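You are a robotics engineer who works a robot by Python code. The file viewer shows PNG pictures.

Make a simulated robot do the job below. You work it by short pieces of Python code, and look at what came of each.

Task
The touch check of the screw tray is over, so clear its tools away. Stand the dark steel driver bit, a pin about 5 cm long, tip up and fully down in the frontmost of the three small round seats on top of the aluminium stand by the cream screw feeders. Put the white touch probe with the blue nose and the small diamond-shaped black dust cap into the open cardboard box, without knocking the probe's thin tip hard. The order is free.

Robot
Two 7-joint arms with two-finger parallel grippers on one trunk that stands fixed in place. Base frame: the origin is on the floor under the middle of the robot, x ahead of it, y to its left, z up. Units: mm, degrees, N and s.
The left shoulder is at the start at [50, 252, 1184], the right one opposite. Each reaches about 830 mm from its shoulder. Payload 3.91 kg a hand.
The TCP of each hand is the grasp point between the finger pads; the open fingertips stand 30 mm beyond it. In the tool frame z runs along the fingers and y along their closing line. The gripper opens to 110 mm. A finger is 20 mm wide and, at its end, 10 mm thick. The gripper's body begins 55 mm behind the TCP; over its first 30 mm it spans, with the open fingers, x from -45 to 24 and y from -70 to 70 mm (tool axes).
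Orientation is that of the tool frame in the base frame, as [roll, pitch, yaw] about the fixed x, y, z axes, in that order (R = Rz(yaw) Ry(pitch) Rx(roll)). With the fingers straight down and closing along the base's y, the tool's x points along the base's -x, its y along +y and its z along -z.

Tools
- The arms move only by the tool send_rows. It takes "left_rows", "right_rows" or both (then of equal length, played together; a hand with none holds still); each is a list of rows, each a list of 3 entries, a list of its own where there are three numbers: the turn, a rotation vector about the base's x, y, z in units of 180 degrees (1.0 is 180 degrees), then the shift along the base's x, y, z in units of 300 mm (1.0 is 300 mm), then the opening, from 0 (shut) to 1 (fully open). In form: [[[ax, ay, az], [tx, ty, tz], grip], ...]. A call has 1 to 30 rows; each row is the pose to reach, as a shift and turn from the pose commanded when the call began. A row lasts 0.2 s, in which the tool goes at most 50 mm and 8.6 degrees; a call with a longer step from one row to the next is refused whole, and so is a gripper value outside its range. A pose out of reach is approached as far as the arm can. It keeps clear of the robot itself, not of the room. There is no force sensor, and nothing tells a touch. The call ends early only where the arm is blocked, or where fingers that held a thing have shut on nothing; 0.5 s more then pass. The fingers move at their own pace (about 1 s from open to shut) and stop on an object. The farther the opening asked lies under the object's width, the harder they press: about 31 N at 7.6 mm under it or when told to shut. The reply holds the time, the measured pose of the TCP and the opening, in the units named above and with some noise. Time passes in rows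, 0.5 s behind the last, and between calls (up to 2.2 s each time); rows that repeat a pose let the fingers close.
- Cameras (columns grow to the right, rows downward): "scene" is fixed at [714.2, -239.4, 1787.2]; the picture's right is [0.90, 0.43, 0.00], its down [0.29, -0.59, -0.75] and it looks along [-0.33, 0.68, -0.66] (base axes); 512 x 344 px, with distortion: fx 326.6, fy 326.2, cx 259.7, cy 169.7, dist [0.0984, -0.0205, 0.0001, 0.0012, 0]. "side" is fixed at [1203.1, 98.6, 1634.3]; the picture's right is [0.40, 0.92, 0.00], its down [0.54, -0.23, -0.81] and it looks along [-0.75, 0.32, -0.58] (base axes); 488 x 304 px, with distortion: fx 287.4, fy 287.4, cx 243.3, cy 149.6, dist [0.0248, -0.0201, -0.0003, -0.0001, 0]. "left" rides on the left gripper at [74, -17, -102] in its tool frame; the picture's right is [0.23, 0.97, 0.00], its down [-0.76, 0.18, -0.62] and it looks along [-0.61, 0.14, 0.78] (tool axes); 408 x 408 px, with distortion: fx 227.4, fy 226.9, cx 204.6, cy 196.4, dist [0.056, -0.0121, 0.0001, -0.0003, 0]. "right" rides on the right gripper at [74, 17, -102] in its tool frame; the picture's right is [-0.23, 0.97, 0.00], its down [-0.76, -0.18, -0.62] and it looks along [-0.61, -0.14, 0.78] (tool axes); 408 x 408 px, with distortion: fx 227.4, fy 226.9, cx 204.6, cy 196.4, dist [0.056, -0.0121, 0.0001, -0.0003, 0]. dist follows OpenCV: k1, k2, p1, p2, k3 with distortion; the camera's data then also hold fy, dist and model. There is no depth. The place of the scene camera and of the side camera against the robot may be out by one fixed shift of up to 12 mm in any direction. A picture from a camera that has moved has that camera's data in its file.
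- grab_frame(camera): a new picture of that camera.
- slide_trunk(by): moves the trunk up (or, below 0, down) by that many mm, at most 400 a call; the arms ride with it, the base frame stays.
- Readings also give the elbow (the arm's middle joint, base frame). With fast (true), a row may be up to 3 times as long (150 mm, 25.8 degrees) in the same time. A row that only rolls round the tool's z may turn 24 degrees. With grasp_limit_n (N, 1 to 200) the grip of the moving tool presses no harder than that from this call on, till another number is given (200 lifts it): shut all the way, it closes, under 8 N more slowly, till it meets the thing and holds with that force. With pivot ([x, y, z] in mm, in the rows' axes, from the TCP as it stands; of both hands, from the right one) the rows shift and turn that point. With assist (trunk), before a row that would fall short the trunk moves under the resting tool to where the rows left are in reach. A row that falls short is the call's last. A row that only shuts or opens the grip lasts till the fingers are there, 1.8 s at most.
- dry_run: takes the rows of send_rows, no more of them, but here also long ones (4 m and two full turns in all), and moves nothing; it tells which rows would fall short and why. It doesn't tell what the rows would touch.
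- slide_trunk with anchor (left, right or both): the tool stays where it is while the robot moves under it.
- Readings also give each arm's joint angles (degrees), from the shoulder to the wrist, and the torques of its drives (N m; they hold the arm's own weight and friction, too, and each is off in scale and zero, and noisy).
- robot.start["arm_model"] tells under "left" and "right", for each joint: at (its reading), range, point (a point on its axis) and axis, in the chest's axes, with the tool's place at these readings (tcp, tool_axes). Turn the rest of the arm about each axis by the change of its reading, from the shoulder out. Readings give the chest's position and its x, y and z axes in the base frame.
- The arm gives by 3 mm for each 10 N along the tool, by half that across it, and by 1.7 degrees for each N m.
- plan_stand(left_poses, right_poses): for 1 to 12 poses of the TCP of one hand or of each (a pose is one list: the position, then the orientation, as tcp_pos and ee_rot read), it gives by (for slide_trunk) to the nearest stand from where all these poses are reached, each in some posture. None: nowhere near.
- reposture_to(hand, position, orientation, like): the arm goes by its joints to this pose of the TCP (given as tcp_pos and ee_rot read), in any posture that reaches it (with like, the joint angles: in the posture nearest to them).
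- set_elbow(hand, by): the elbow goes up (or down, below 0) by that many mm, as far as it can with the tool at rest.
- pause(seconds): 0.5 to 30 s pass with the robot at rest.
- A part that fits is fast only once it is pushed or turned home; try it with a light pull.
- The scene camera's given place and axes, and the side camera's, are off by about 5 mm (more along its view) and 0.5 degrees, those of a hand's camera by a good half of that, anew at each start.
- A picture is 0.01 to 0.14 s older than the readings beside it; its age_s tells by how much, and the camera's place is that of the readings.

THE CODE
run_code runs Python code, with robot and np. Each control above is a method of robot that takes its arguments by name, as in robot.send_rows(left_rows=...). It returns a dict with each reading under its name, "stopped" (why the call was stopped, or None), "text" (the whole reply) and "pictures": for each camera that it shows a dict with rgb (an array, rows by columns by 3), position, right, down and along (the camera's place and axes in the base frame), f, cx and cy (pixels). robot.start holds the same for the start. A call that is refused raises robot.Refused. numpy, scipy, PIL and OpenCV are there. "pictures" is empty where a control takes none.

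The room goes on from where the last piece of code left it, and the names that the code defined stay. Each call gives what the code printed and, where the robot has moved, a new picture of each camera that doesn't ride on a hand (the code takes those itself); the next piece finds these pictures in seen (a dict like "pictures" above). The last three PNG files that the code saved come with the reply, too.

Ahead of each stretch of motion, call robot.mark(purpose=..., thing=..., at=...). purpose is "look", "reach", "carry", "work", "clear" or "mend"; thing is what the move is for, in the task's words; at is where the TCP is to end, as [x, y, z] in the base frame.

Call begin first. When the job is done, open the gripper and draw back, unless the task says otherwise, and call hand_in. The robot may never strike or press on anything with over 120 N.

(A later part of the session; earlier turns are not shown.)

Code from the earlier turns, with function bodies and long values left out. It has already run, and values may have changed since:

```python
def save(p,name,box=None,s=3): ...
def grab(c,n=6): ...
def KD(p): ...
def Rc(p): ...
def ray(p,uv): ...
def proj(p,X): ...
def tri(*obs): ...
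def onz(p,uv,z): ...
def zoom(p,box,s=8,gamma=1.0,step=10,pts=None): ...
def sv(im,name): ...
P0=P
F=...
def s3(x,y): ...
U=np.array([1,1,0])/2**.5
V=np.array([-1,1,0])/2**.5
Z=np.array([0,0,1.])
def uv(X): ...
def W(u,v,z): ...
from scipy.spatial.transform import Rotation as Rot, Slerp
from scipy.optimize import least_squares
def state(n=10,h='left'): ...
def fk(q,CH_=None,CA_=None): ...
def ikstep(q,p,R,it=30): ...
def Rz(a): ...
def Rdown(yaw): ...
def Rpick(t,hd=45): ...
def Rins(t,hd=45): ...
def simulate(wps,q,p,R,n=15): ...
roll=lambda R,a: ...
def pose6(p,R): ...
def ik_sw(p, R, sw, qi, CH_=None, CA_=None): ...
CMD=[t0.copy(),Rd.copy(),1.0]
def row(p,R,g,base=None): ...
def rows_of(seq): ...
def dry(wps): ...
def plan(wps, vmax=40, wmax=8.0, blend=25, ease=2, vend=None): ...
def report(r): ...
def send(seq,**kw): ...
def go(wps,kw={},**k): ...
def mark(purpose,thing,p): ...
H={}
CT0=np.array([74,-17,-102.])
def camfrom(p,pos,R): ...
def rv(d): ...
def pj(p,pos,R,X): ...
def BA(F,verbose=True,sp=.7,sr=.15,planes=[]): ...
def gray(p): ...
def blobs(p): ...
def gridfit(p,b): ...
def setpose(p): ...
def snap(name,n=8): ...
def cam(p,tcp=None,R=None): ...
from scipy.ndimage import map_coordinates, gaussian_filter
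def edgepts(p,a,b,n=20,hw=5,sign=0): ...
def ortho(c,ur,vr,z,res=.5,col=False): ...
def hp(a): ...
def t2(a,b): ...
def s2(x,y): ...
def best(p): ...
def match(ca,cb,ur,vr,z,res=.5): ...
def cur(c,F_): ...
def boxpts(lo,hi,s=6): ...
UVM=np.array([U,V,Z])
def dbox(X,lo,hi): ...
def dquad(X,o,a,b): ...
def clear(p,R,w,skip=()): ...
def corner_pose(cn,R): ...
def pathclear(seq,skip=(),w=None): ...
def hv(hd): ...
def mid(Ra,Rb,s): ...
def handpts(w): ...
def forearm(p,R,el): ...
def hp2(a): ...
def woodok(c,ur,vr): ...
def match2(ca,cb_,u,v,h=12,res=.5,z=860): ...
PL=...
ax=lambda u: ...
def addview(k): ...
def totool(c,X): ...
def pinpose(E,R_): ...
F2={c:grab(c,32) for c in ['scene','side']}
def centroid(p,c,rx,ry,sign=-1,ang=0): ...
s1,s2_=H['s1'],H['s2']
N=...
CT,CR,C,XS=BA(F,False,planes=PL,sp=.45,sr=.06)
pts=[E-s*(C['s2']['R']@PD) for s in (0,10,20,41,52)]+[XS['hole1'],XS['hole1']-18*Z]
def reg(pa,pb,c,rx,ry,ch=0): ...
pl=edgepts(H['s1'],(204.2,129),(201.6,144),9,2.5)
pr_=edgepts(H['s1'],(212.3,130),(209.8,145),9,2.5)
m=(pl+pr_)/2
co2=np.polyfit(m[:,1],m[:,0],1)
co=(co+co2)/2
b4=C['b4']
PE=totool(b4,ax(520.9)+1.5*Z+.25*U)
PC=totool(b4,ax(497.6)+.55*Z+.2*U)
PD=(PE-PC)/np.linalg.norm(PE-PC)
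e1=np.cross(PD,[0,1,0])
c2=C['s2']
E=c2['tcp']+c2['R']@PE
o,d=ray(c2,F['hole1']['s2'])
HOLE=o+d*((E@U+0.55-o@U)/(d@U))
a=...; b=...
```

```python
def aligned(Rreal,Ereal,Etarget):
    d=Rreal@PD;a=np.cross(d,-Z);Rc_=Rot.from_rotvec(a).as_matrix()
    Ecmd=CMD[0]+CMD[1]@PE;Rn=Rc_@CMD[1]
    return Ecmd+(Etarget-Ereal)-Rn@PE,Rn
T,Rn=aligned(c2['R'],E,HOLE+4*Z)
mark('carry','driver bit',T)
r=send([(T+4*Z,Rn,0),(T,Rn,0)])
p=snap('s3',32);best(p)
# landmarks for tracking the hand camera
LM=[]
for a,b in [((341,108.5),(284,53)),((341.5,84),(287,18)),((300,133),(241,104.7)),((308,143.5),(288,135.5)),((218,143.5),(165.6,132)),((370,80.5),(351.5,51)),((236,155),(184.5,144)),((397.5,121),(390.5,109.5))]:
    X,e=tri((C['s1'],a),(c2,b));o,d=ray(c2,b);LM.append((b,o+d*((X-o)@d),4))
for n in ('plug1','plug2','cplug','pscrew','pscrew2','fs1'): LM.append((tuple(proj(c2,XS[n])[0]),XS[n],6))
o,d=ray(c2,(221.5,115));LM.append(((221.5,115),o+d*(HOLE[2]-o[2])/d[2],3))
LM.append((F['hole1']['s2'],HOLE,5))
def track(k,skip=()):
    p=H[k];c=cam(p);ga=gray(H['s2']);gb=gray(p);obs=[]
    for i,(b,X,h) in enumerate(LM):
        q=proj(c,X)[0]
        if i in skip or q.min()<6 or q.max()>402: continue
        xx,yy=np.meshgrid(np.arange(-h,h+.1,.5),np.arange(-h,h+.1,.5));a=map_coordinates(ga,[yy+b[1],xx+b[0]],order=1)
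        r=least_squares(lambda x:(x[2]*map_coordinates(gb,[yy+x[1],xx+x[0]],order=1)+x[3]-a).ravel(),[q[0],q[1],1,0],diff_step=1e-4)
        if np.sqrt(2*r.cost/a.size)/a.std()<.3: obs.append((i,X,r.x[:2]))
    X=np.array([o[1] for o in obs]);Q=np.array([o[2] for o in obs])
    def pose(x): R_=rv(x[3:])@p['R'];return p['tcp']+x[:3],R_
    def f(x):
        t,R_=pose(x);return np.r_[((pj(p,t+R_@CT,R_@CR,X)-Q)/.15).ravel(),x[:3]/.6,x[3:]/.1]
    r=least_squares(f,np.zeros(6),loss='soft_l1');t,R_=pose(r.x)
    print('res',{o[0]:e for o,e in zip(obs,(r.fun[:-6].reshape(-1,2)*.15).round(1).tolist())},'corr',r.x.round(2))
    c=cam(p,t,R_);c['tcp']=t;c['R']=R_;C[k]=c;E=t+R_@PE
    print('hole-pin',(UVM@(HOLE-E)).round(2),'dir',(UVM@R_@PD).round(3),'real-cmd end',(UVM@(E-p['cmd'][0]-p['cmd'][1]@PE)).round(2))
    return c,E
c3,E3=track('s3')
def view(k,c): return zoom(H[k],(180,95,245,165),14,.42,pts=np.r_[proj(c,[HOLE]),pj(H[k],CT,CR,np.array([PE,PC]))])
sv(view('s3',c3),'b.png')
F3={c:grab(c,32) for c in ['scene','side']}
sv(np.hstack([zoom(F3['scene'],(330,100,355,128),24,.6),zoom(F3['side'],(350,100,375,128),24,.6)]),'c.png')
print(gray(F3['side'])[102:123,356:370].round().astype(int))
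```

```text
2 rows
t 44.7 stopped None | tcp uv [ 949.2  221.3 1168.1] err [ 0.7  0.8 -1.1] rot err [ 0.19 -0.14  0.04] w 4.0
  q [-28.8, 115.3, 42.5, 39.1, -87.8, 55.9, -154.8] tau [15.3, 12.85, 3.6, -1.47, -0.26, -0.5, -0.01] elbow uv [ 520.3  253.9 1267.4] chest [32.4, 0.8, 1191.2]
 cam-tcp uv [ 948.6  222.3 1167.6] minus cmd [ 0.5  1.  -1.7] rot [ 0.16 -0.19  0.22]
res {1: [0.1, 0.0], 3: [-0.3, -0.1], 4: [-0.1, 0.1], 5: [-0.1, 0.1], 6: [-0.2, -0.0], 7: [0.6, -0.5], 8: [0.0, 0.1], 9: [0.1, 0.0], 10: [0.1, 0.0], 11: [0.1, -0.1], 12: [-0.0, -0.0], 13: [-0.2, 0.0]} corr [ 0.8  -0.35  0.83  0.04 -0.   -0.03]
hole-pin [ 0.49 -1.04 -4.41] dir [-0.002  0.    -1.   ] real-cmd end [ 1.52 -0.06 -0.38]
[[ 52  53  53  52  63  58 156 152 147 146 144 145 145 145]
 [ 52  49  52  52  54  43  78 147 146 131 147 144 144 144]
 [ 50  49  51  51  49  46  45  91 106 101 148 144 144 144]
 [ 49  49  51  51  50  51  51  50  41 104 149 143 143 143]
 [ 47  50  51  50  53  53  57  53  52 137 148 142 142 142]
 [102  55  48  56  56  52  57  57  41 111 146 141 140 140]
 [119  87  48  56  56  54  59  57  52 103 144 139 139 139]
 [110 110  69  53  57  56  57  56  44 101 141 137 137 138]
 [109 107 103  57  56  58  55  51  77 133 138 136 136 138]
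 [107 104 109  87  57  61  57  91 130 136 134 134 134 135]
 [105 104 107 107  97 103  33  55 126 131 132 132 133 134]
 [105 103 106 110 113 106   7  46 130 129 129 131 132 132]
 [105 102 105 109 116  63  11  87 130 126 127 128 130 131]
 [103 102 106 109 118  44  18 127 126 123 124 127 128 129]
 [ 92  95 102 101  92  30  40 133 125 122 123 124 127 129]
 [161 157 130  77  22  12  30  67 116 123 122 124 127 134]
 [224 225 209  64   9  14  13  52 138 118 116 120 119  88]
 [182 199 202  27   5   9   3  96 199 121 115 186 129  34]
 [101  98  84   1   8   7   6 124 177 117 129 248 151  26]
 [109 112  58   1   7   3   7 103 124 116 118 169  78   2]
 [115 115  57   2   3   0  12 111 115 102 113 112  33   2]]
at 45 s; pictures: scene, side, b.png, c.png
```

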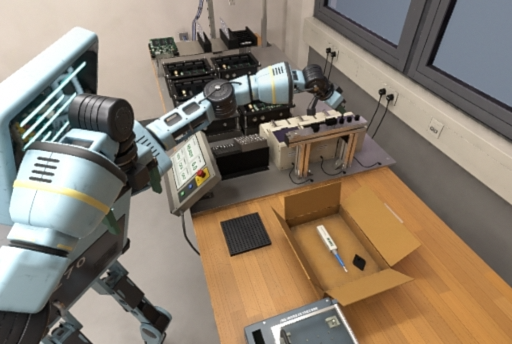

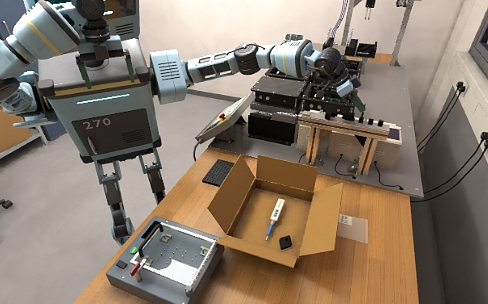

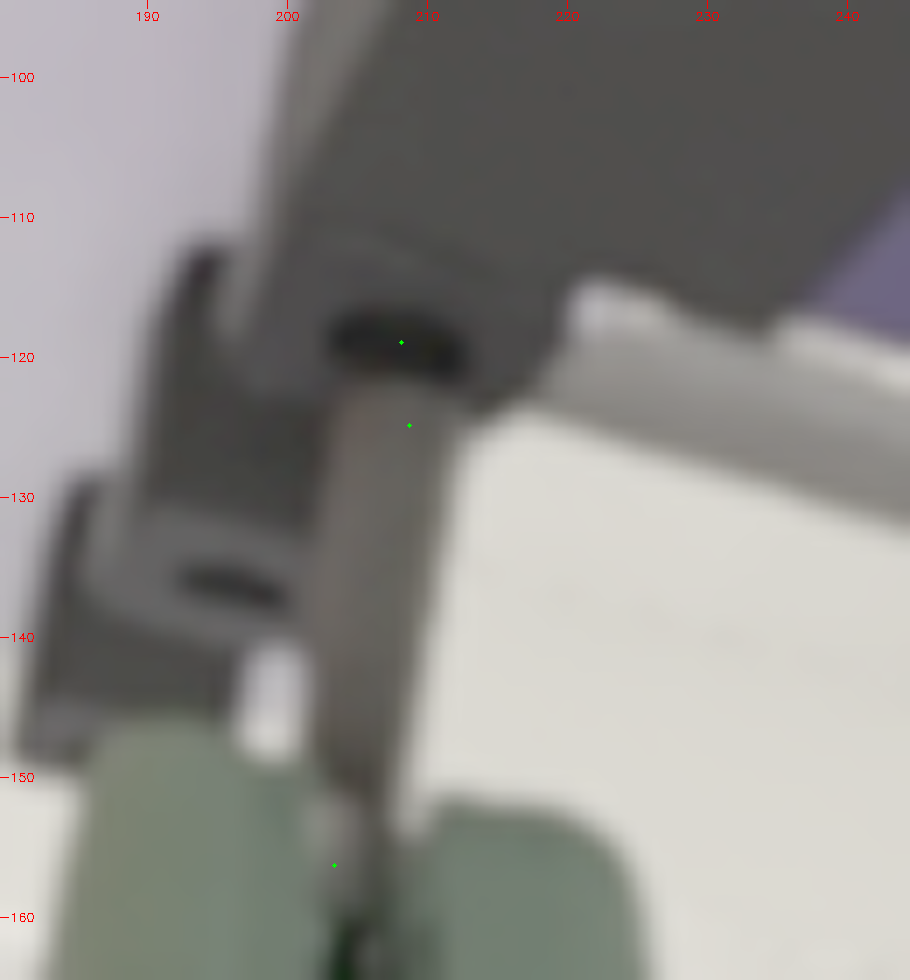

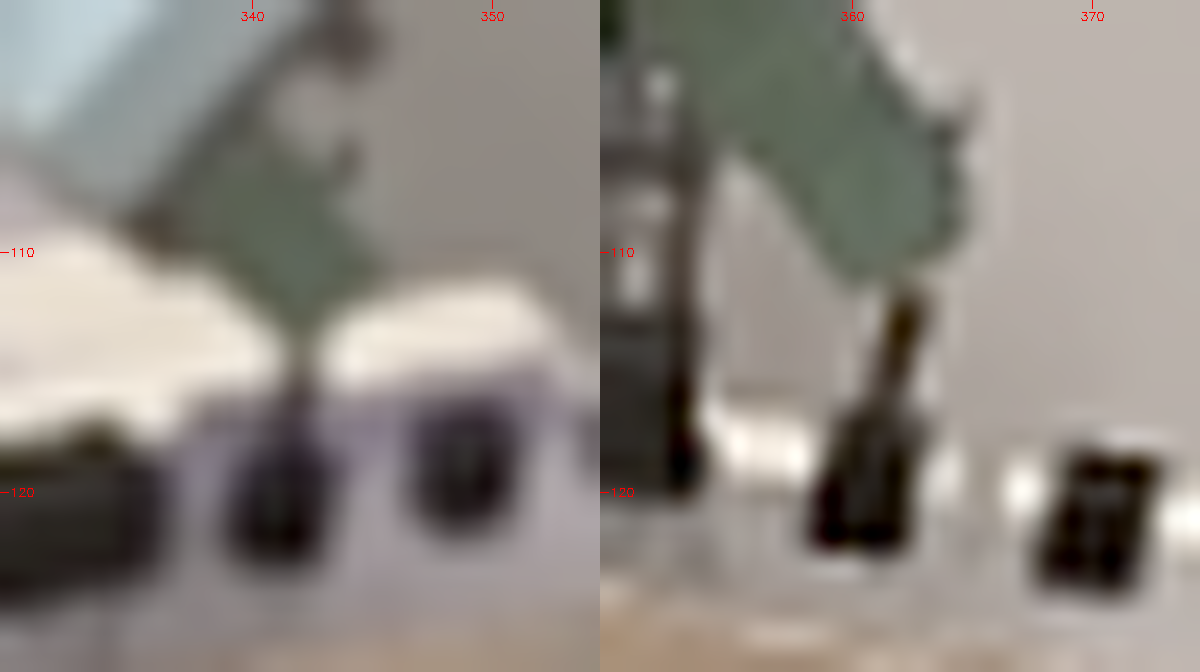

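```python
a=gray(F3['scene']);b=gray(P0['scene']);rr=a[113:119,338:347]/b[113:119,338:347];print(rr.round(2))
for i in range(1,5):
    w=np.clip(np.mean(rr[i,[0,1,-2,-1]])-rr[i],0,1)[2:7];print(113+i,(w@np.arange(340,345)/w.sum()).round(2),(w@np.arange(340,345)/w.sum()-.2*(121-113-i)).round(2))
print(gray(H['s3'])[113:127,199:217].round().astype(int))
print(gray(H['s2'])[103:115,206:224].round().astype(int))
for nm,dv in (('u',U),('v',V),('z',Z)): print(nm,(proj(c3,HOLE+dv)-proj(c3,HOLE)).round(2))
print(proj(c3,HOLE))
```

```text
[[0.95 0.95 0.81 0.48 0.28 0.42 0.75 0.94 0.95]
 [0.95 0.98 0.94 0.63 0.32 0.6  0.93 0.96 0.95]
 [0.96 0.97 0.97 0.7  0.38 0.83 0.97 0.94 0.93]
 [0.98 0.98 1.   0.69 0.42 1.01 0.99 0.96 0.97]
 [1.   1.01 0.96 0.54 0.45 0.96 1.01 1.01 1.01]
 [1.   1.   0.88 0.6  0.49 0.9  1.   1.   1.  ]]
114 342.04 340.64
115 341.87 340.67
116 341.66 340.66
117 341.54 340.74
[[ 22  15  15  15  15  15  15  15  16  17  16  14  13  13  13  14  15  16]
 [ 18  15  15  15  15  14  14  14  14  15  15  14  14  13  13  13  14  15]
 [ 16  15  15  15  15  14  13  13  13  13  13  13  13  13  14  14  14  14]
 [ 15  15  15  15  15  13  11  10  10  11  11  11  12  12  13  14  14  15]
 [ 15  15  15  15  12   8   6   5   6   6   6   7   9  11  12  13  14  14]
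 [ 16  16  15  13   8   4   3   3   3   4   4   4   5   7  10  12  13  13]
 [ 17  16  15  13   7   3   3   3   3   3   3   3   3   4   8  12  13  13]
 [ 17  16  15  13   8   6   4   4   3   3   3   3   2   3   7  11  13  13]
 [ 16  16  15  13  11   8   7   6   6   6   5   4   3   4   7  11  13  13]
 [ 15  14  14  13  11  12  12  13  14  14  13  11   8   8  10  12  13  13]
 [ 11  11  11  11  12  15  17  19  20  21  21  18  17  16  14  12  14  23]
 [  9   9   9   9  11  17  21  22  23  23  23  22  23  25  22  21  36  61]
 [  9   9   8   9  13  20  23  23  23  24  23  22  26  34  43  58  84 113]
 [  9   9   8   9  14  22  24  24  25  25  24  23  29  45  74 106 134 154]]
[[ 21  19  19  19  18  18  18  17  18  18  18  18  17  15  13  12  11  11]
 [ 20  19  19  18  18  18  18  18  17  17  18  18  18  18  18  17  15  14]
 [ 19  19  19  19  18  18  19  18  17  17  17  17  18  18  18  18  18  18]
 [ 19  19  19  19  17  15  15  13  12  12  13  15  16  17  18  18  18  19]
 [ 19  19  19  19  15  10   8   7   7   7   8  10  13  17  18  18  18  18]
 [ 19  19  19  18  12   7   5   5   5   5   5   5   8  14  18  18  18  18]
 [ 19  19  19  16  11   6   5   5   5   5   5   4   4   9  16  18  18  18]
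 [ 19  19  19  16  12   8   7   6   6   5   5   4   3   8  15  18  18  17]
 [ 19  19  19  18  16  13  11  10   9   8   7   6   7  12  17  18  17  23]
 [ 19  19  19  19  18  17  16  16  16  15  14  13  14  16  18  18  20  45]
 [ 16  16  17  18  18  18  18  18  19  18  18  18  18  19  19  18  33  79]
 [ 11  12  14  15  16  17  17  19  22  23  22  20  19  18  19  23  53 109]]
u [[-0.42  0.63]]
v [[1.33 0.41]]
z [[-0.22  1.31]]
[[208.16186598 118.98495625]]
at 45 s; pictures: none, as the robot has not moved
```

```python
d=HOLE-c3['position'];HOLE=HOLE+d*(0.45/(d@U))
T=CMD[0]+(HOLE+0.8*Z-E3)
mark('carry','driver bit',T)
r=send([(T,Rn,0)])
def look(k,skip=(15,)):
    p=snap(k,32);best(p);c,E=track(k,skip)
    sv(view(k,c),'b.png')
    Fx={n:grab(n,32) for n in ['scene','side']};FX[k]=Fx
    sv(np.hstack([zoom(Fx['scene'],(330,100,355,128),24,.6),zoom(Fx['side'],(350,100,375,128),24,.6)]),'c.png')
    print('collar shift',reg(H['s3'],p,(204.5,156),2.5,7,2))
    return c,E
FX={}
c4,E4=look('s4')
print(gray(FX['s4']['side'])[110:119,358:366].round().astype(int))
rr=gray(FX['s4']['scene'])[113:119,338:347]/gray(P0['scene'])[113:119,338:347]
for i in range(2,5):
    w=np.clip(np.mean(rr[i,[0,1,-2,-1]])-rr[i],0,1)[2:7];print(113+i,(w@np.arange(340,345)/w.sum()-.2*(121-113-i)).round(2))
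print(gray(H['s4'])[117:130,199:217].round().astype(int))
```

```text
1 rows
t 45.1 stopped None | tcp uv [ 950.4  220.8 1164.3] err [ 0.6  1.2 -1.1] rot err [ 0.19 -0.14  0.04] w 4.0
  q [-29.3, 115.3, 42.4, 39.1, -87.6, 55.4, -154.6] tau [14.76, 12.05, 3.28, -1.84, -0.15, -0.52, -0.04] elbow uv [ 518.9  254.1 1268.1] chest [32.5, 0.8, 1191.2]
 cam-tcp uv [ 950.9  221.7 1165.7] minus cmd [1.8 1.3 0.3] rot [ 0.11 -0.21  0.2 ]
res {1: [0.1, -0.0], 3: [-0.3, -0.2], 4: [-0.0, 0.2], 5: [-0.0, 0.1], 6: [-0.2, -0.0], 7: [0.6, -0.7], 8: [0.1, 0.1], 9: [0.0, 0.1], 10: [0.1, -0.0], 11: [0.1, -0.0], 12: [-0.1, 0.1], 13: [-0.1, -0.0]} corr [-0.1  -0.57 -0.04  0.04 -0.02  0.02]
hole-pin [ 0.26 -0.78 -0.7 ] dir [-0.002 -0.    -1.   ] real-cmd end [ 1.26  0.72 -0.48]
collar shift [-0.18 -0.01]
[[ 44  52  56  54  56  51  43 109]
 [ 90  57  54  53  51  57  89 135]
 [104  84  52  60  65 105 130 136]
 [104 101  92  90  28  62 126 131]
 [102 102 110  74  14  84 132 129]
 [102 104 111  48  15  95 128 125]
 [ 98  98  90  35  21 126 127 124]
 [128  75  24  25  15  66 117 124]
 [210  62   4  18  14  51 140 119]]
115 340.81
116 340.87
117 340.86
[[20 14 13 14 16 17 17 16 15 15 15 15 15 15 15 15 15 15]
 [17 13 13 14 14 14 14 15 14 14 14 15 15 15 15 15 15 15]
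 [15 13 13 13 13 13 13 13 13 13 13 13 14 14 15 15 15 15]
 [14 13 13 13 13 14 12 12 12 12 12 12 11 12 13 14 14 13]
 [14 14 13 13 13 13 11  9 10 10  9 10 10 10 11 11 12 12]
 [14 14 14 12  9  7  5  6  8  8  8  9 10 10 10 11 11 12]
 [14 14 13  9  5  4  5  7 10 12 11  9  9  9 10 11 12 12]
 [14 14 12  9  5  5  7  9 13 14 13 11 10 11 11 11 12 12]
 [15 14 13 10  7  8  8 11 14 15 14 11 12 15 16 13 12 11]
 [14 14 13 11 10  9 10 12 15 16 14 13 16 20 19 15 12 13]
 [12 12 12 11 11 11 12 14 17 17 15 15 19 23 21 14 12 26]
 [10  9  9  9 11 13 14 17 19 18 16 18 24 25 20 14 22 54]
 [ 9  8  8  9 12 15 17 19 20 19 18 20 28 29 28 35 57 94]]
at 45 s; pictures: scene, side, b.png, c.png
```

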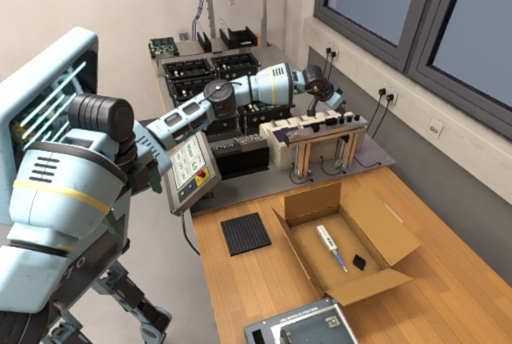

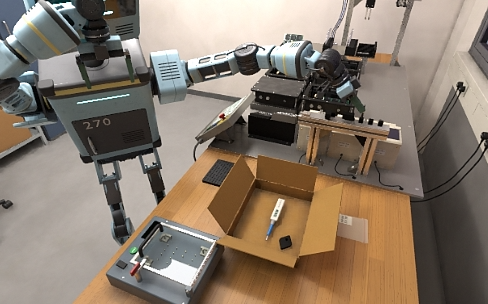

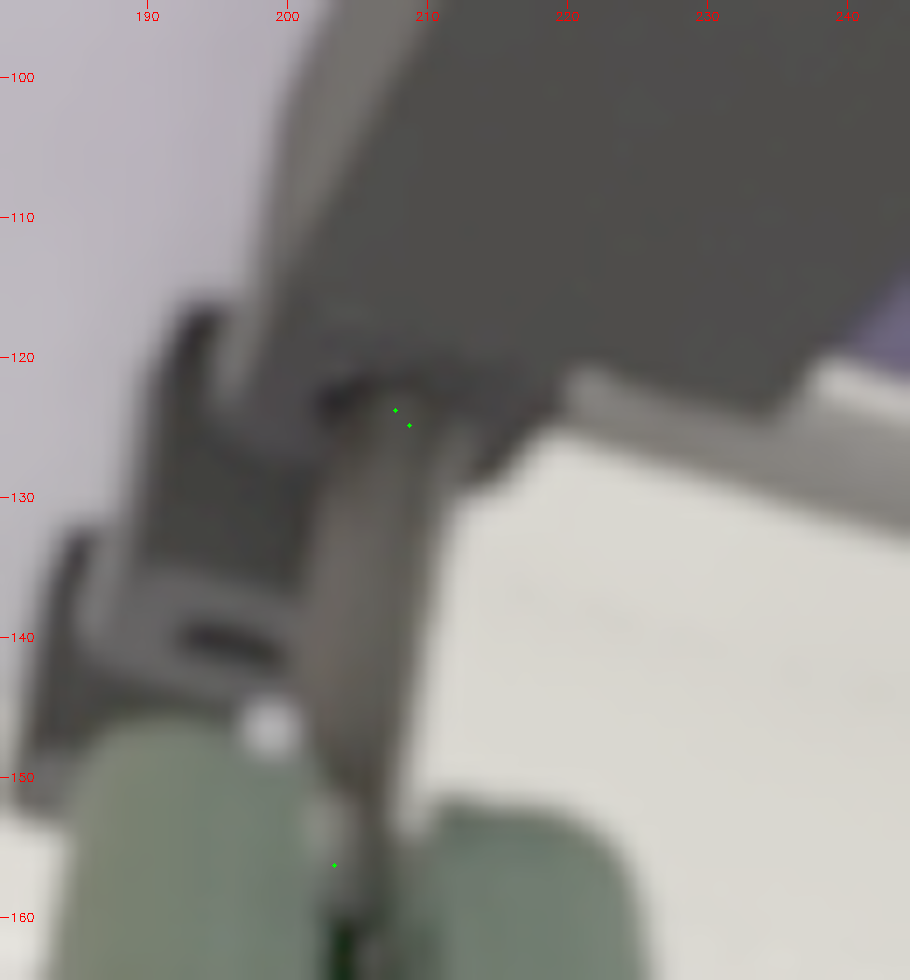

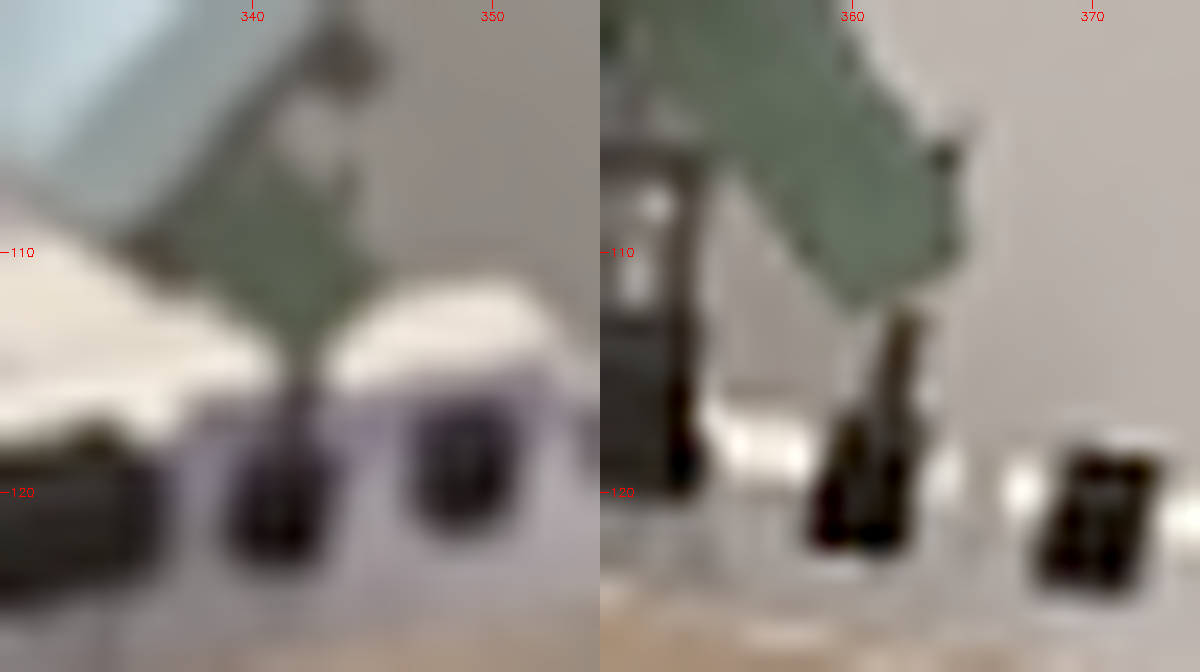

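```python
T=CMD[0]+W(.45,-.9,-2.8)
mark('carry','driver bit',T)
r=send([(CMD[0]+W(.45,-.9,0),Rn,0),(CMD[0]+W(.45,-.9,-.8),Rn,0),(T,Rn,0)])
c5,E5=look('s5')
print(gray(H['s5'])[119:132,199:217].round().astype(int))
```

```text
3 rows
t 46.0 stopped None | tcp uv [ 950.1  219.8 1160.3] err [ 0.1  0.6 -2.3] rot err [ 0.07 -0.14  0.07] w 4.0
  q [-29.9, 115.4, 42.4, 39.0, -87.3, 55.1, -154.5] tau [14.9, 12.67, 3.69, -1.94, -0.16, -0.58, -0.1] elbow uv [ 518.8  249.1 1266.7] chest [32.4, 0.8, 1191.2]
 cam-tcp uv [ 950.5  220.  1161.5] minus cmd [ 0.9  0.6 -1.1] rot [ 0.1  -0.24  0.14]
res {1: [0.0, 0.0], 3: [-0.4, -0.2], 4: [-0.5, -0.0], 5: [-0.3, 0.0], 6: [0.2, 0.2], 7: [0.5, -0.7], 8: [-0.0, 0.1], 9: [0.1, 0.2], 10: [0.1, -0.1], 11: [-0.0, -0.1], 12: [0.0, 0.0], 13: [-0.0, 0.1]} corr [ 0.06 -0.25  1.19  0.02  0.01  0.04]
hole-pin [0.04 0.4  2.06] dir [-0.004 -0.001 -1.   ] real-cmd end [ 1.02  0.44 -0.44]
collar shift [-0.14 -0.02]
[[41 29 23 18 16 17 16 16 16 16 16 16 16 16 16 16 15 16]
 [37 26 19 16 16 16 16 16 16 16 16 16 16 16 16 15 15 15]
 [34 23 16 14 15 16 16 16 16 16 16 16 16 16 15 15 15 15]
 [31 19 13 13 14 14 14 14 16 16 16 16 16 15 16 15 15 15]
 [27 16 13 13 13 12 12 13 13 14 14 14 14 15 14 15 14 15]
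 [21 14 13 13 12 12 12 12 13 12 12 12 12 12 13 13 13 14]
 [16 13 13 13 12 12 11 12 14 13 12 11 11 10 10 11 12 12]
 [14 12 13 13 13 12  8 10 13 14 14 12 10 10 10 10 11 11]
 [14 13 13 13 13 10  7 10 15 16 14 12  9  8  9 11 11 11]
 [14 14 13 13 12 10  9 13 16 17 15 11  8  7  7  9 11 12]
 [14 14 13 13 12 10 11 15 18 17 15 11  9  7  6  7 11 12]
 [13 13 13 13 14 13 13 17 18 17 15 12 11  9  8  9 11 11]
 [11 11 11 13 16 16 17 19 20 19 16 14 14 13 11 11 11 12]]
at 46 s; pictures: scene, side, b.png, c.png
```

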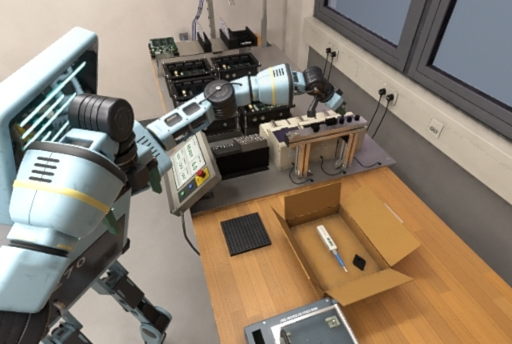

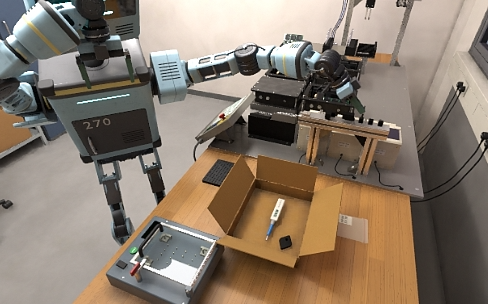

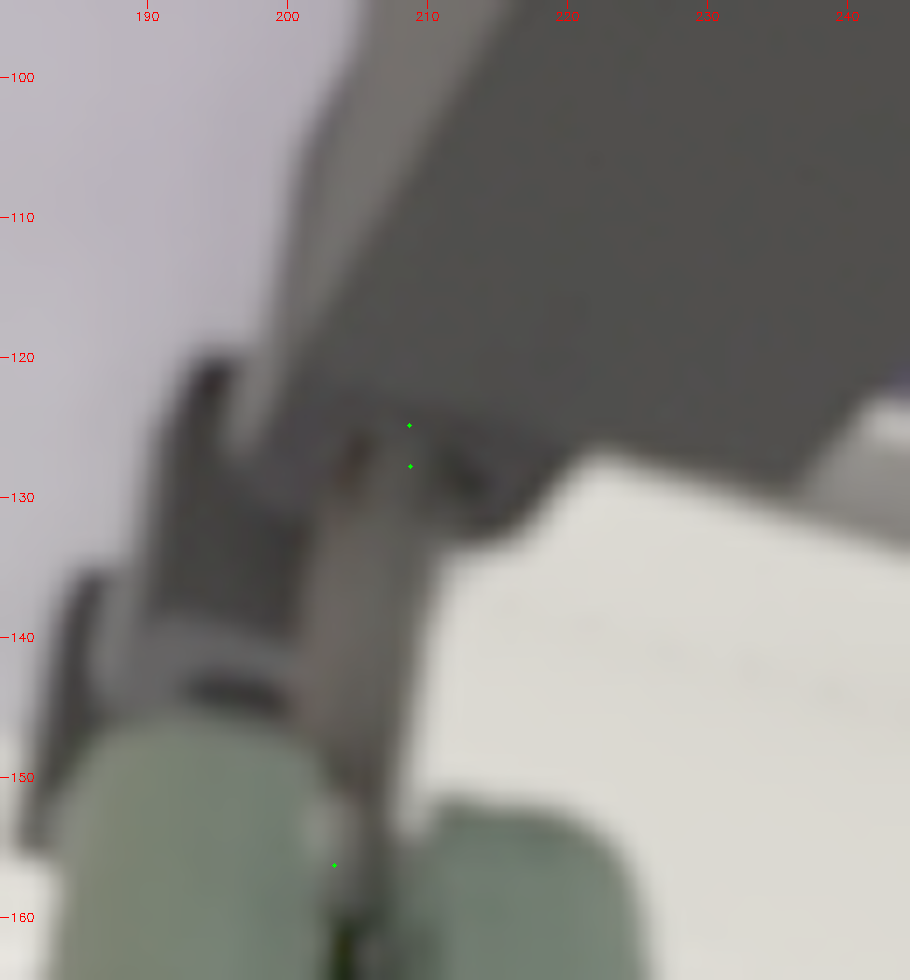

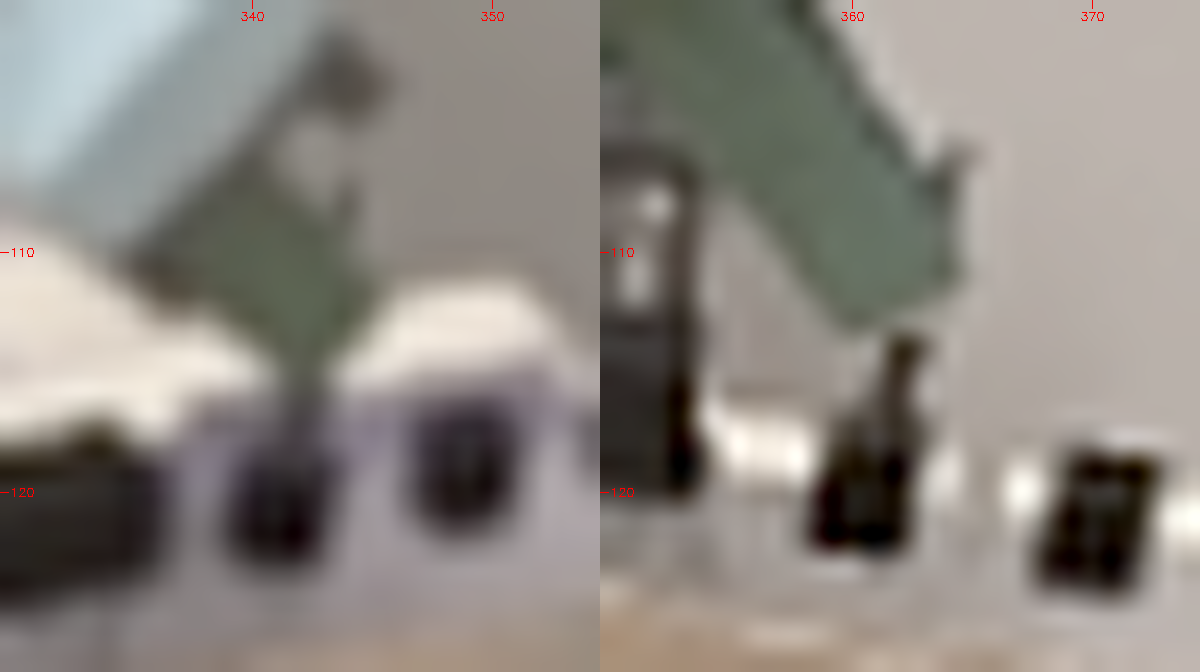

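```python
T=CMD[0]+W(.1,.4,-13)
mark('work','driver bit',T)
r=send([(CMD[0]+W(.1,.4,-z),Rn,0) for z in (2,5,9,13)])
c6,E6=look('s6',skip=(15,6,14))
```

```text
4 rows
t 47.1 stopped None | tcp uv [ 949.9  221.3 1147.4] err [-0.9  1.1 -2.2] rot err [ 0.07 -0.14 -0.03] w 4.0
  q [-30.5, 114.5, 41.7, 40.5, -87.6, 53.6, -153.4] tau [15.53, 12.2, 3.63, -1.74, -0.29, -0.52, -0.04] elbow uv [ 519.5  256.2 1260.4] chest [32.5, 0.9, 1191.2]
 cam-tcp uv [ 951.5  221.6 1148.4] minus cmd [ 1.8  1.7 -1.2] rot [ 0.12 -0.2   0.12]
res {1: [-0.0, -0.0], 4: [-0.1, 0.6], 5: [-0.1, 0.0], 7: [0.6, -1.6], 8: [0.1, 0.1], 9: [-0.0, 0.1], 10: [0.1, -0.1], 11: [0.1, 0.0], 12: [-0.5, -0.1], 13: [-0.0, 0.1]} corr [ 0.42 -0.44  1.28  0.04 -0.09  0.11]
hole-pin [-0.52 -0.41 15.16] dir [-0.002 -0.001 -1.   ] real-cmd end [ 1.49  0.84 -0.55]
collar shift [-0.09  0.57]
at 47 s; pictures: scene, side, b.png, c.png
```

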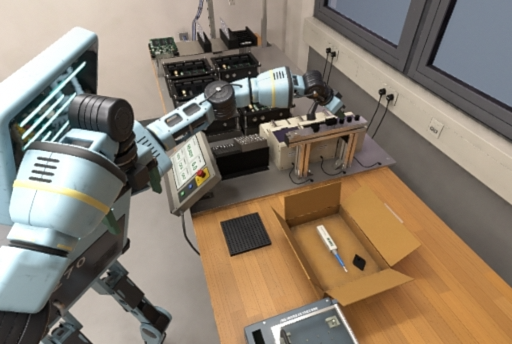

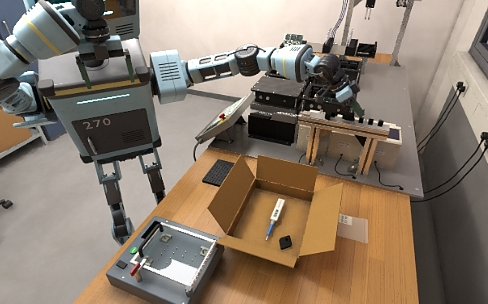

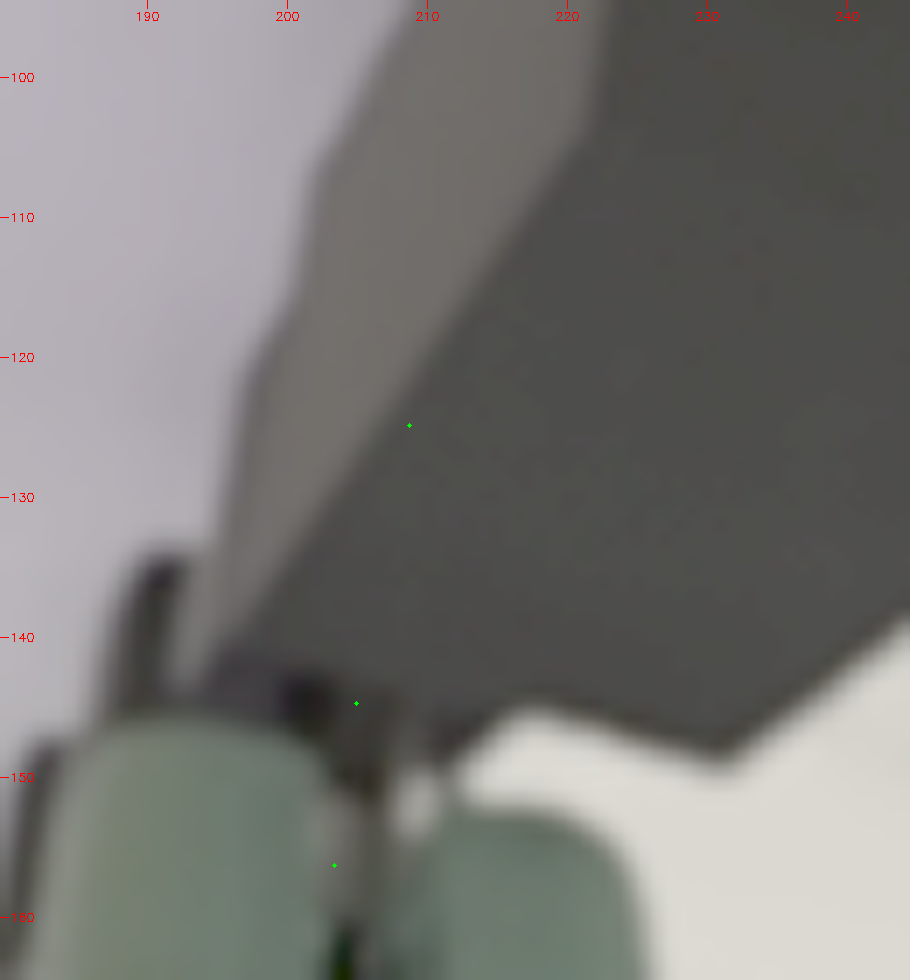

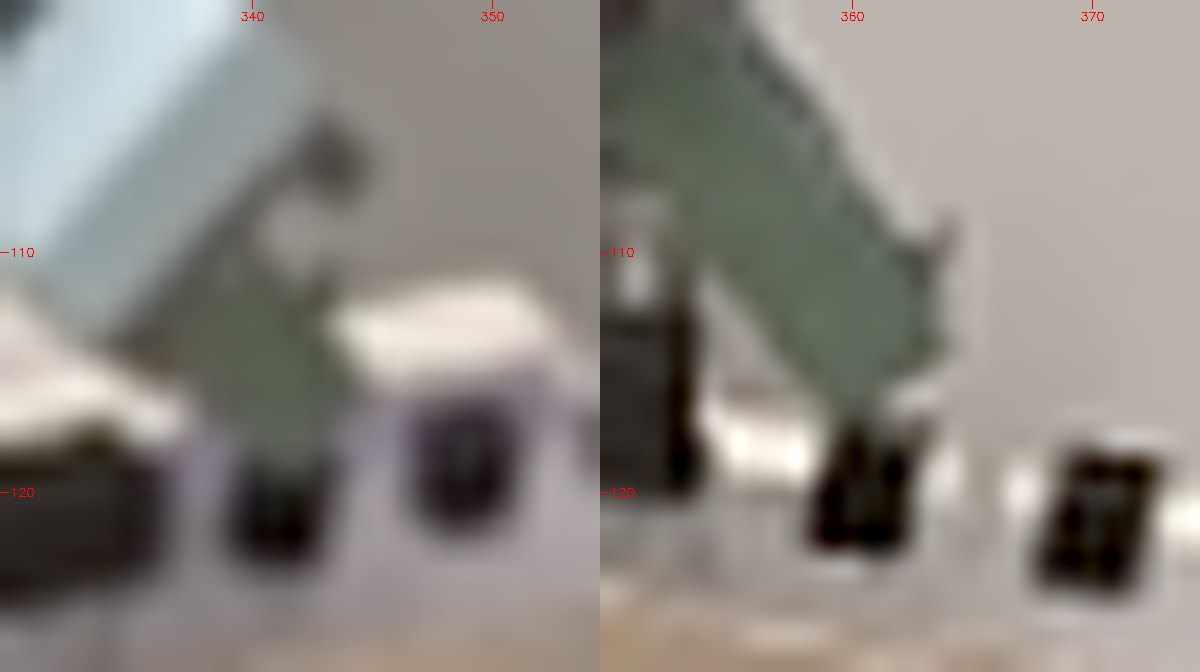

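```python
T=CMD[0]+W(-.2,-.2,-5.2)
mark('work','driver bit',T)
r=send([((CMD[0]+T)/2,Rn,0),(T,Rn,0)])
c7,E7=look('s7',skip=(15,6,14))
```

```text
2 rows
t 47.8 stopped None | tcp uv [ 950.4  220.  1146.6] err [0.4 0.9 2.2] rot err [ 0.38 -0.38  0.07] w 4.0
  q [-30.4, 114.2, 41.4, 41.2, -88.2, 53.0, -152.5] tau [12.71, 10.91, 2.89, -0.75, 0.08, -0.11, -0.01] elbow uv [ 520.   257.  1261.5] chest [30.9, -0.6, 1192.2]
 cam-tcp uv [ 949.9  220.7 1147.5] minus cmd [0.5 1.1 3.1] rot [ 0.43 -0.45  0.22]
res {4: [-0.1, 0.4], 5: [-0.1, -0.0], 7: [0.4, -1.7], 8: [-0.1, 0.0], 9: [-0.0, 0.1], 10: [0.2, -0.1], 11: [0.2, -0.1], 13: [-0.5, 0.0]} corr [ 0.84  0.14  0.05 -0.01  0.05  0.08]
hole-pin [-0.56  0.02 16.98] dir [ 0.003  0.001 -1.   ] real-cmd end [1.72 0.62 2.84]
collar shift [-0.42  0.83]
at 48 s; pictures: scene, side, b.png, c.png
```

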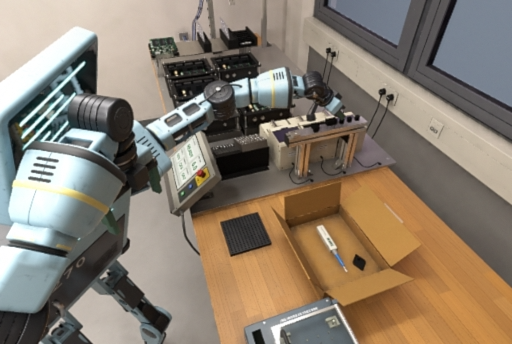

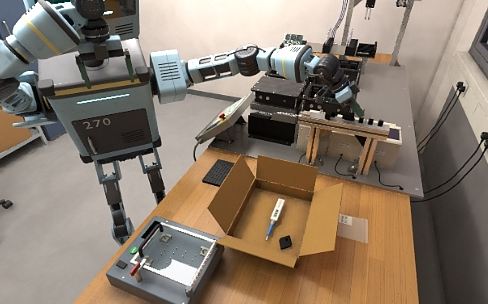

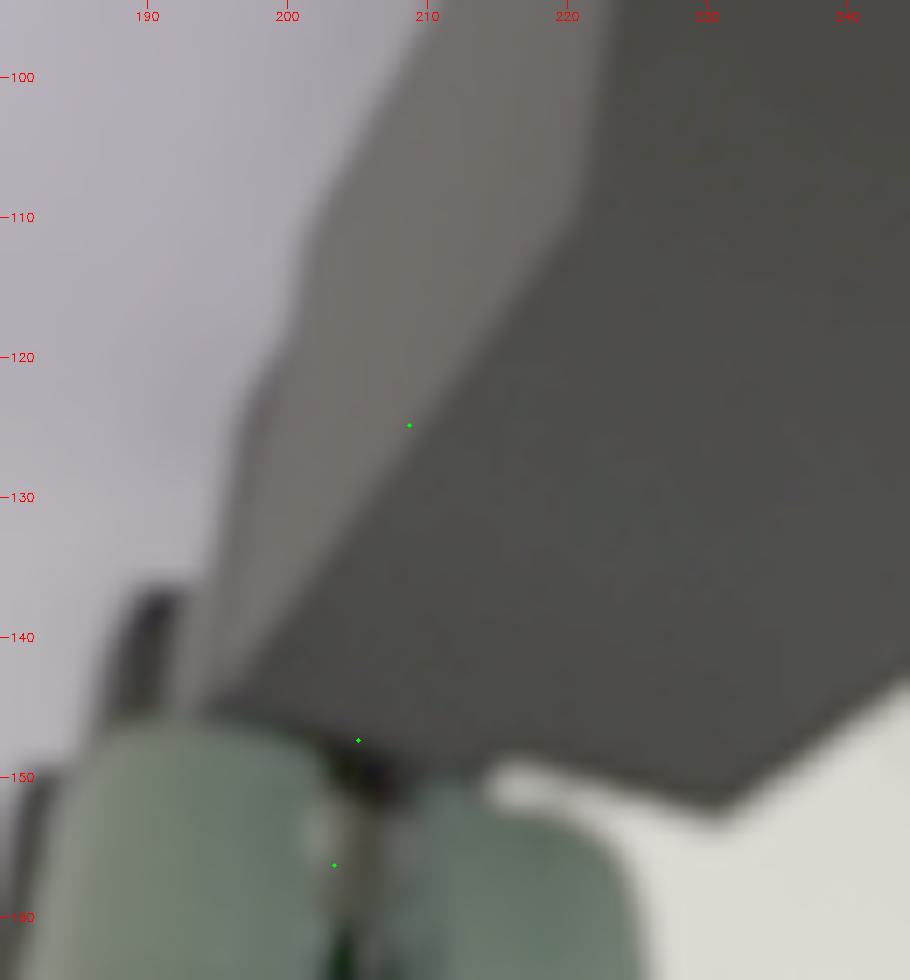

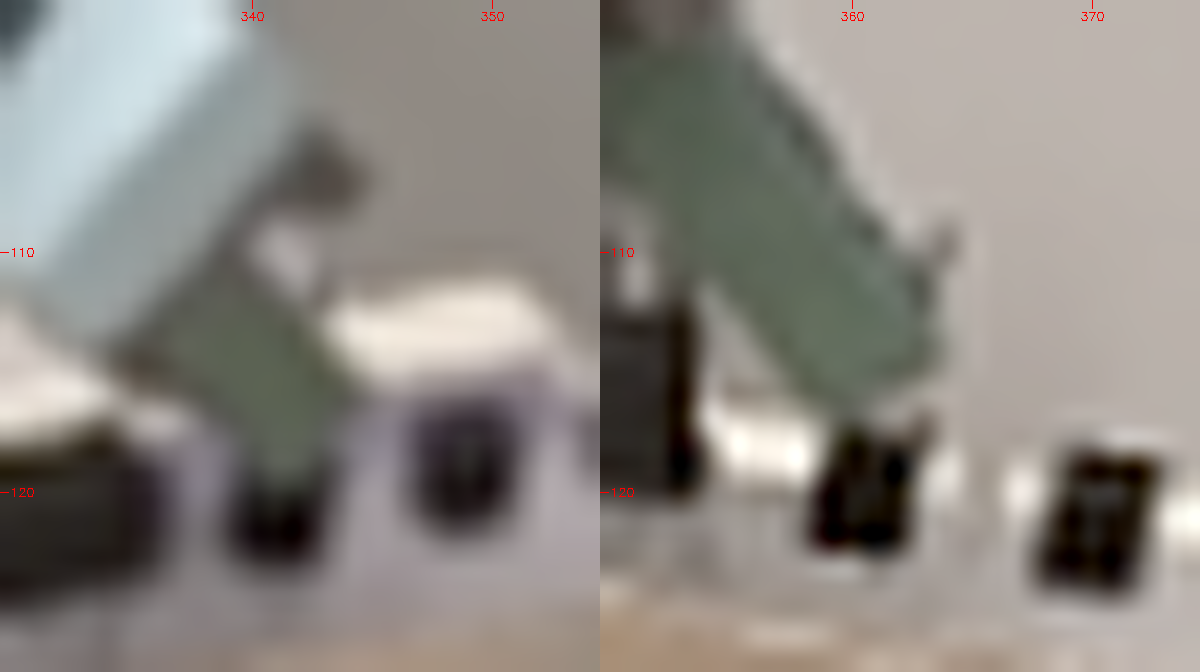

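```python
c=C['s1'];zt=XS['hole1'][2]
for a,b in [((263.4,134.2),(265.8,118)),((271.8,127.2),(273.6,111.9)),((236,154.6),(238,142.5)),((248,145.8),(250.2,131.8))]:
    X=onz(c,a,zt);hs=np.arange(10,25,.1);e=[np.linalg.norm(proj(c,X-h*Z)[0]-b) for h in hs];print(uv(X),hs[np.argmin(e)].round(1),min(e).round(2))
im=[ortho(C[k],(940,1080),(185,260),1096.5,.2,True) for k in ('s1','s2')]
sv((255*(np.clip(np.vstack(im),0,255)/255)**.5).astype(np.uint8),'a.png')
th=np.radians(np.arange(0,360,60)+0)
best_=[]
pts=np.concatenate([proj(c,[XS['hole1']+W(k*33.2+9.3*np.cos(t),9.3*np.sin(t),-h) for t in np.radians(np.arange(0,360,20))]) for h in (0,17) for k in (0,)])
sv(zoom(H['s1'],(230,100,295,162),15,.42,pts=pts),'b.png')
sv(zoom(H['s7'],(0,0,408,270),3,.6,step=20),'c.png')
```

```text
[ 980.5  216.  1113.8] 17.9 0.64
[ 965.1  215.4 1113.8] 15.8 0.26
[1043.3  215.  1113.8] 16.6 0.46
[1012.4  215.6 1113.8] 17.4 0.54
at 48 s; pictures: a.png, b.png, c.png
```

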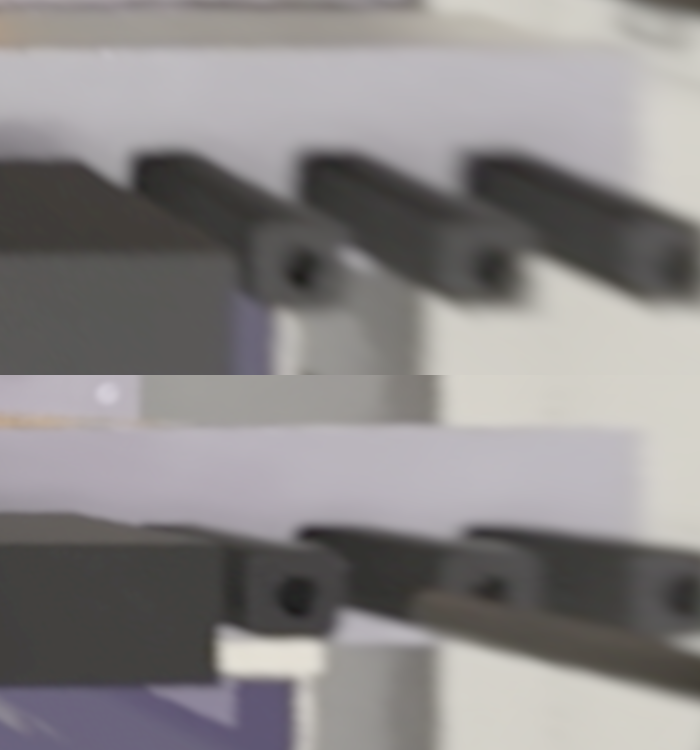

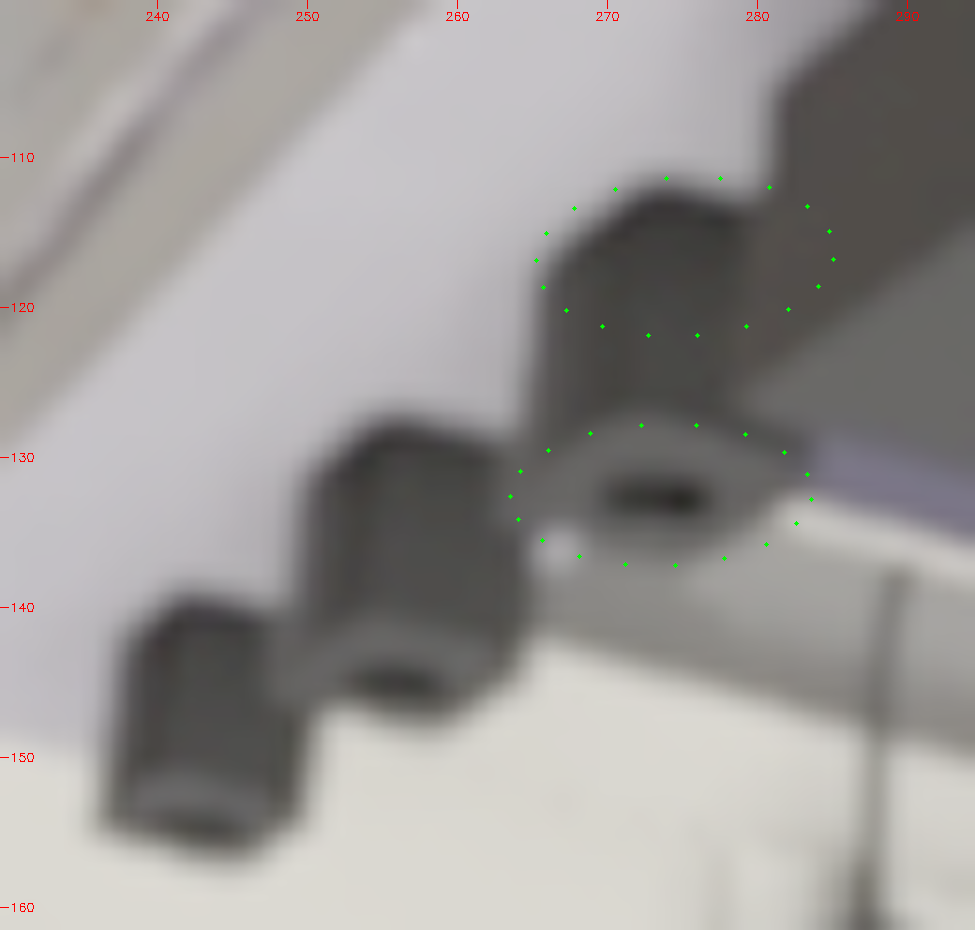

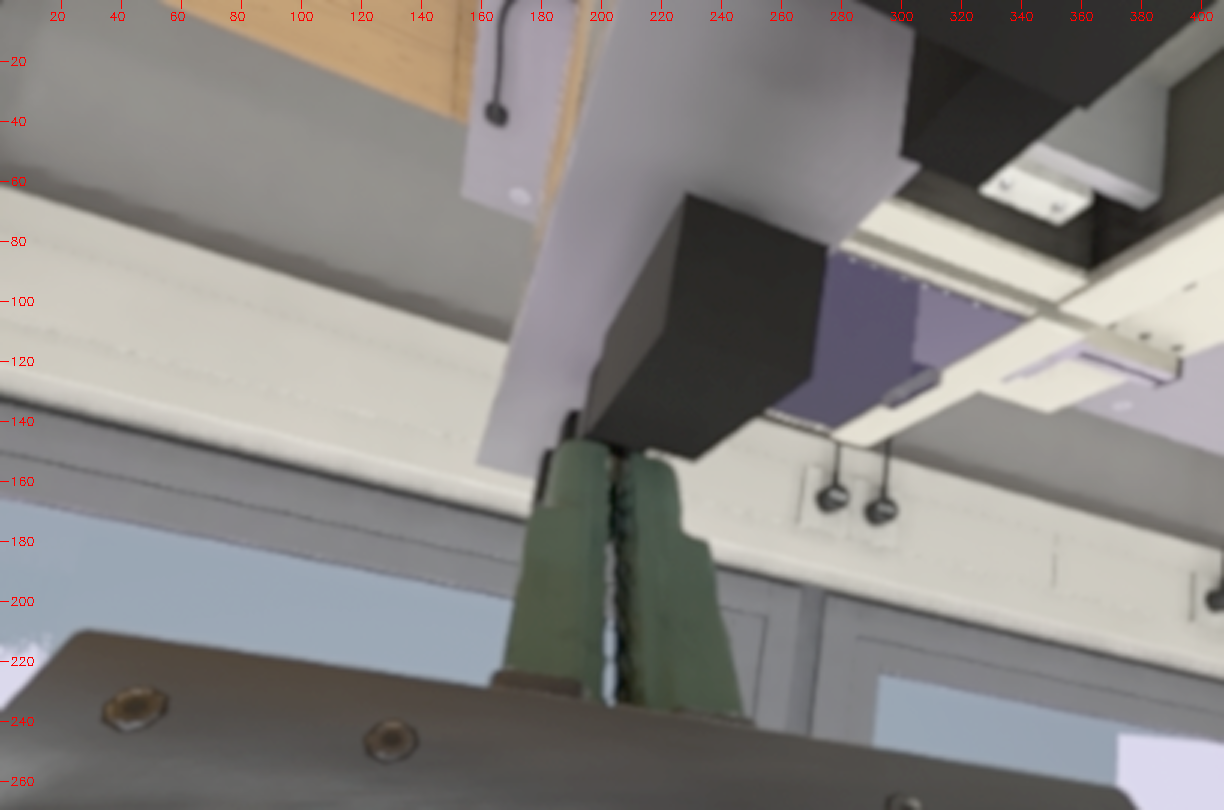

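```python
T0=CMD[0]+2.8*Z
T=T0+W(-30,-4,45)
mark('clear','driver bit',T)
r=send([(T0,Rn,0),(T0,Rn,.3),(T0+W(-5,-.6,8),Rn,.4),(T0+W(-18,-2.4,28),Rn,.55),(T,Rn,.7)])
p=snap('s8',24);best(p);c8_=cam(p)
pts=proj(c8_,[HOLE+(h-17)*Z for h in (17,20.3,26.5,40.5,52)])
q=pts[0].astype(int);sv(zoom(p,(q[0]-40,q[1]-25,q[0]+40,q[1]+60),12,.5,pts=pts),'b.png')
Fx={n:grab(n,16) for n in ['scene','side']}
sv(np.hstack([zoom(Fx['scene'],(325,98,365,130),16,.6),zoom(Fx['side'],(347,98,387,130),16,.6)]),'c.png')
```

```text
5 rows
t 49.4 stopped None | tcp uv [ 918.3  217.3 1190.6] err [-2.   0.4 -1.6] rot err [-0.06 -0.14  0.2 ] w 76.8
  q [-17.1, 109.9, 41.4, 53.2, -99.1, 62.8, -147.1] tau [12.76, 16.21, 4.61, -1.27, -0.19, -0.6, -0.07] elbow uv [ 498.9  288.2 1271.6] chest [30.7, 0.8, 1191.8]
 cam-tcp uv [ 918.1  216.4 1190.8] minus cmd [-1.4  0.8 -1.4] rot [-0.23 -0.24  0.24]
at 49 s; pictures: scene, side, b.png, c.png
```

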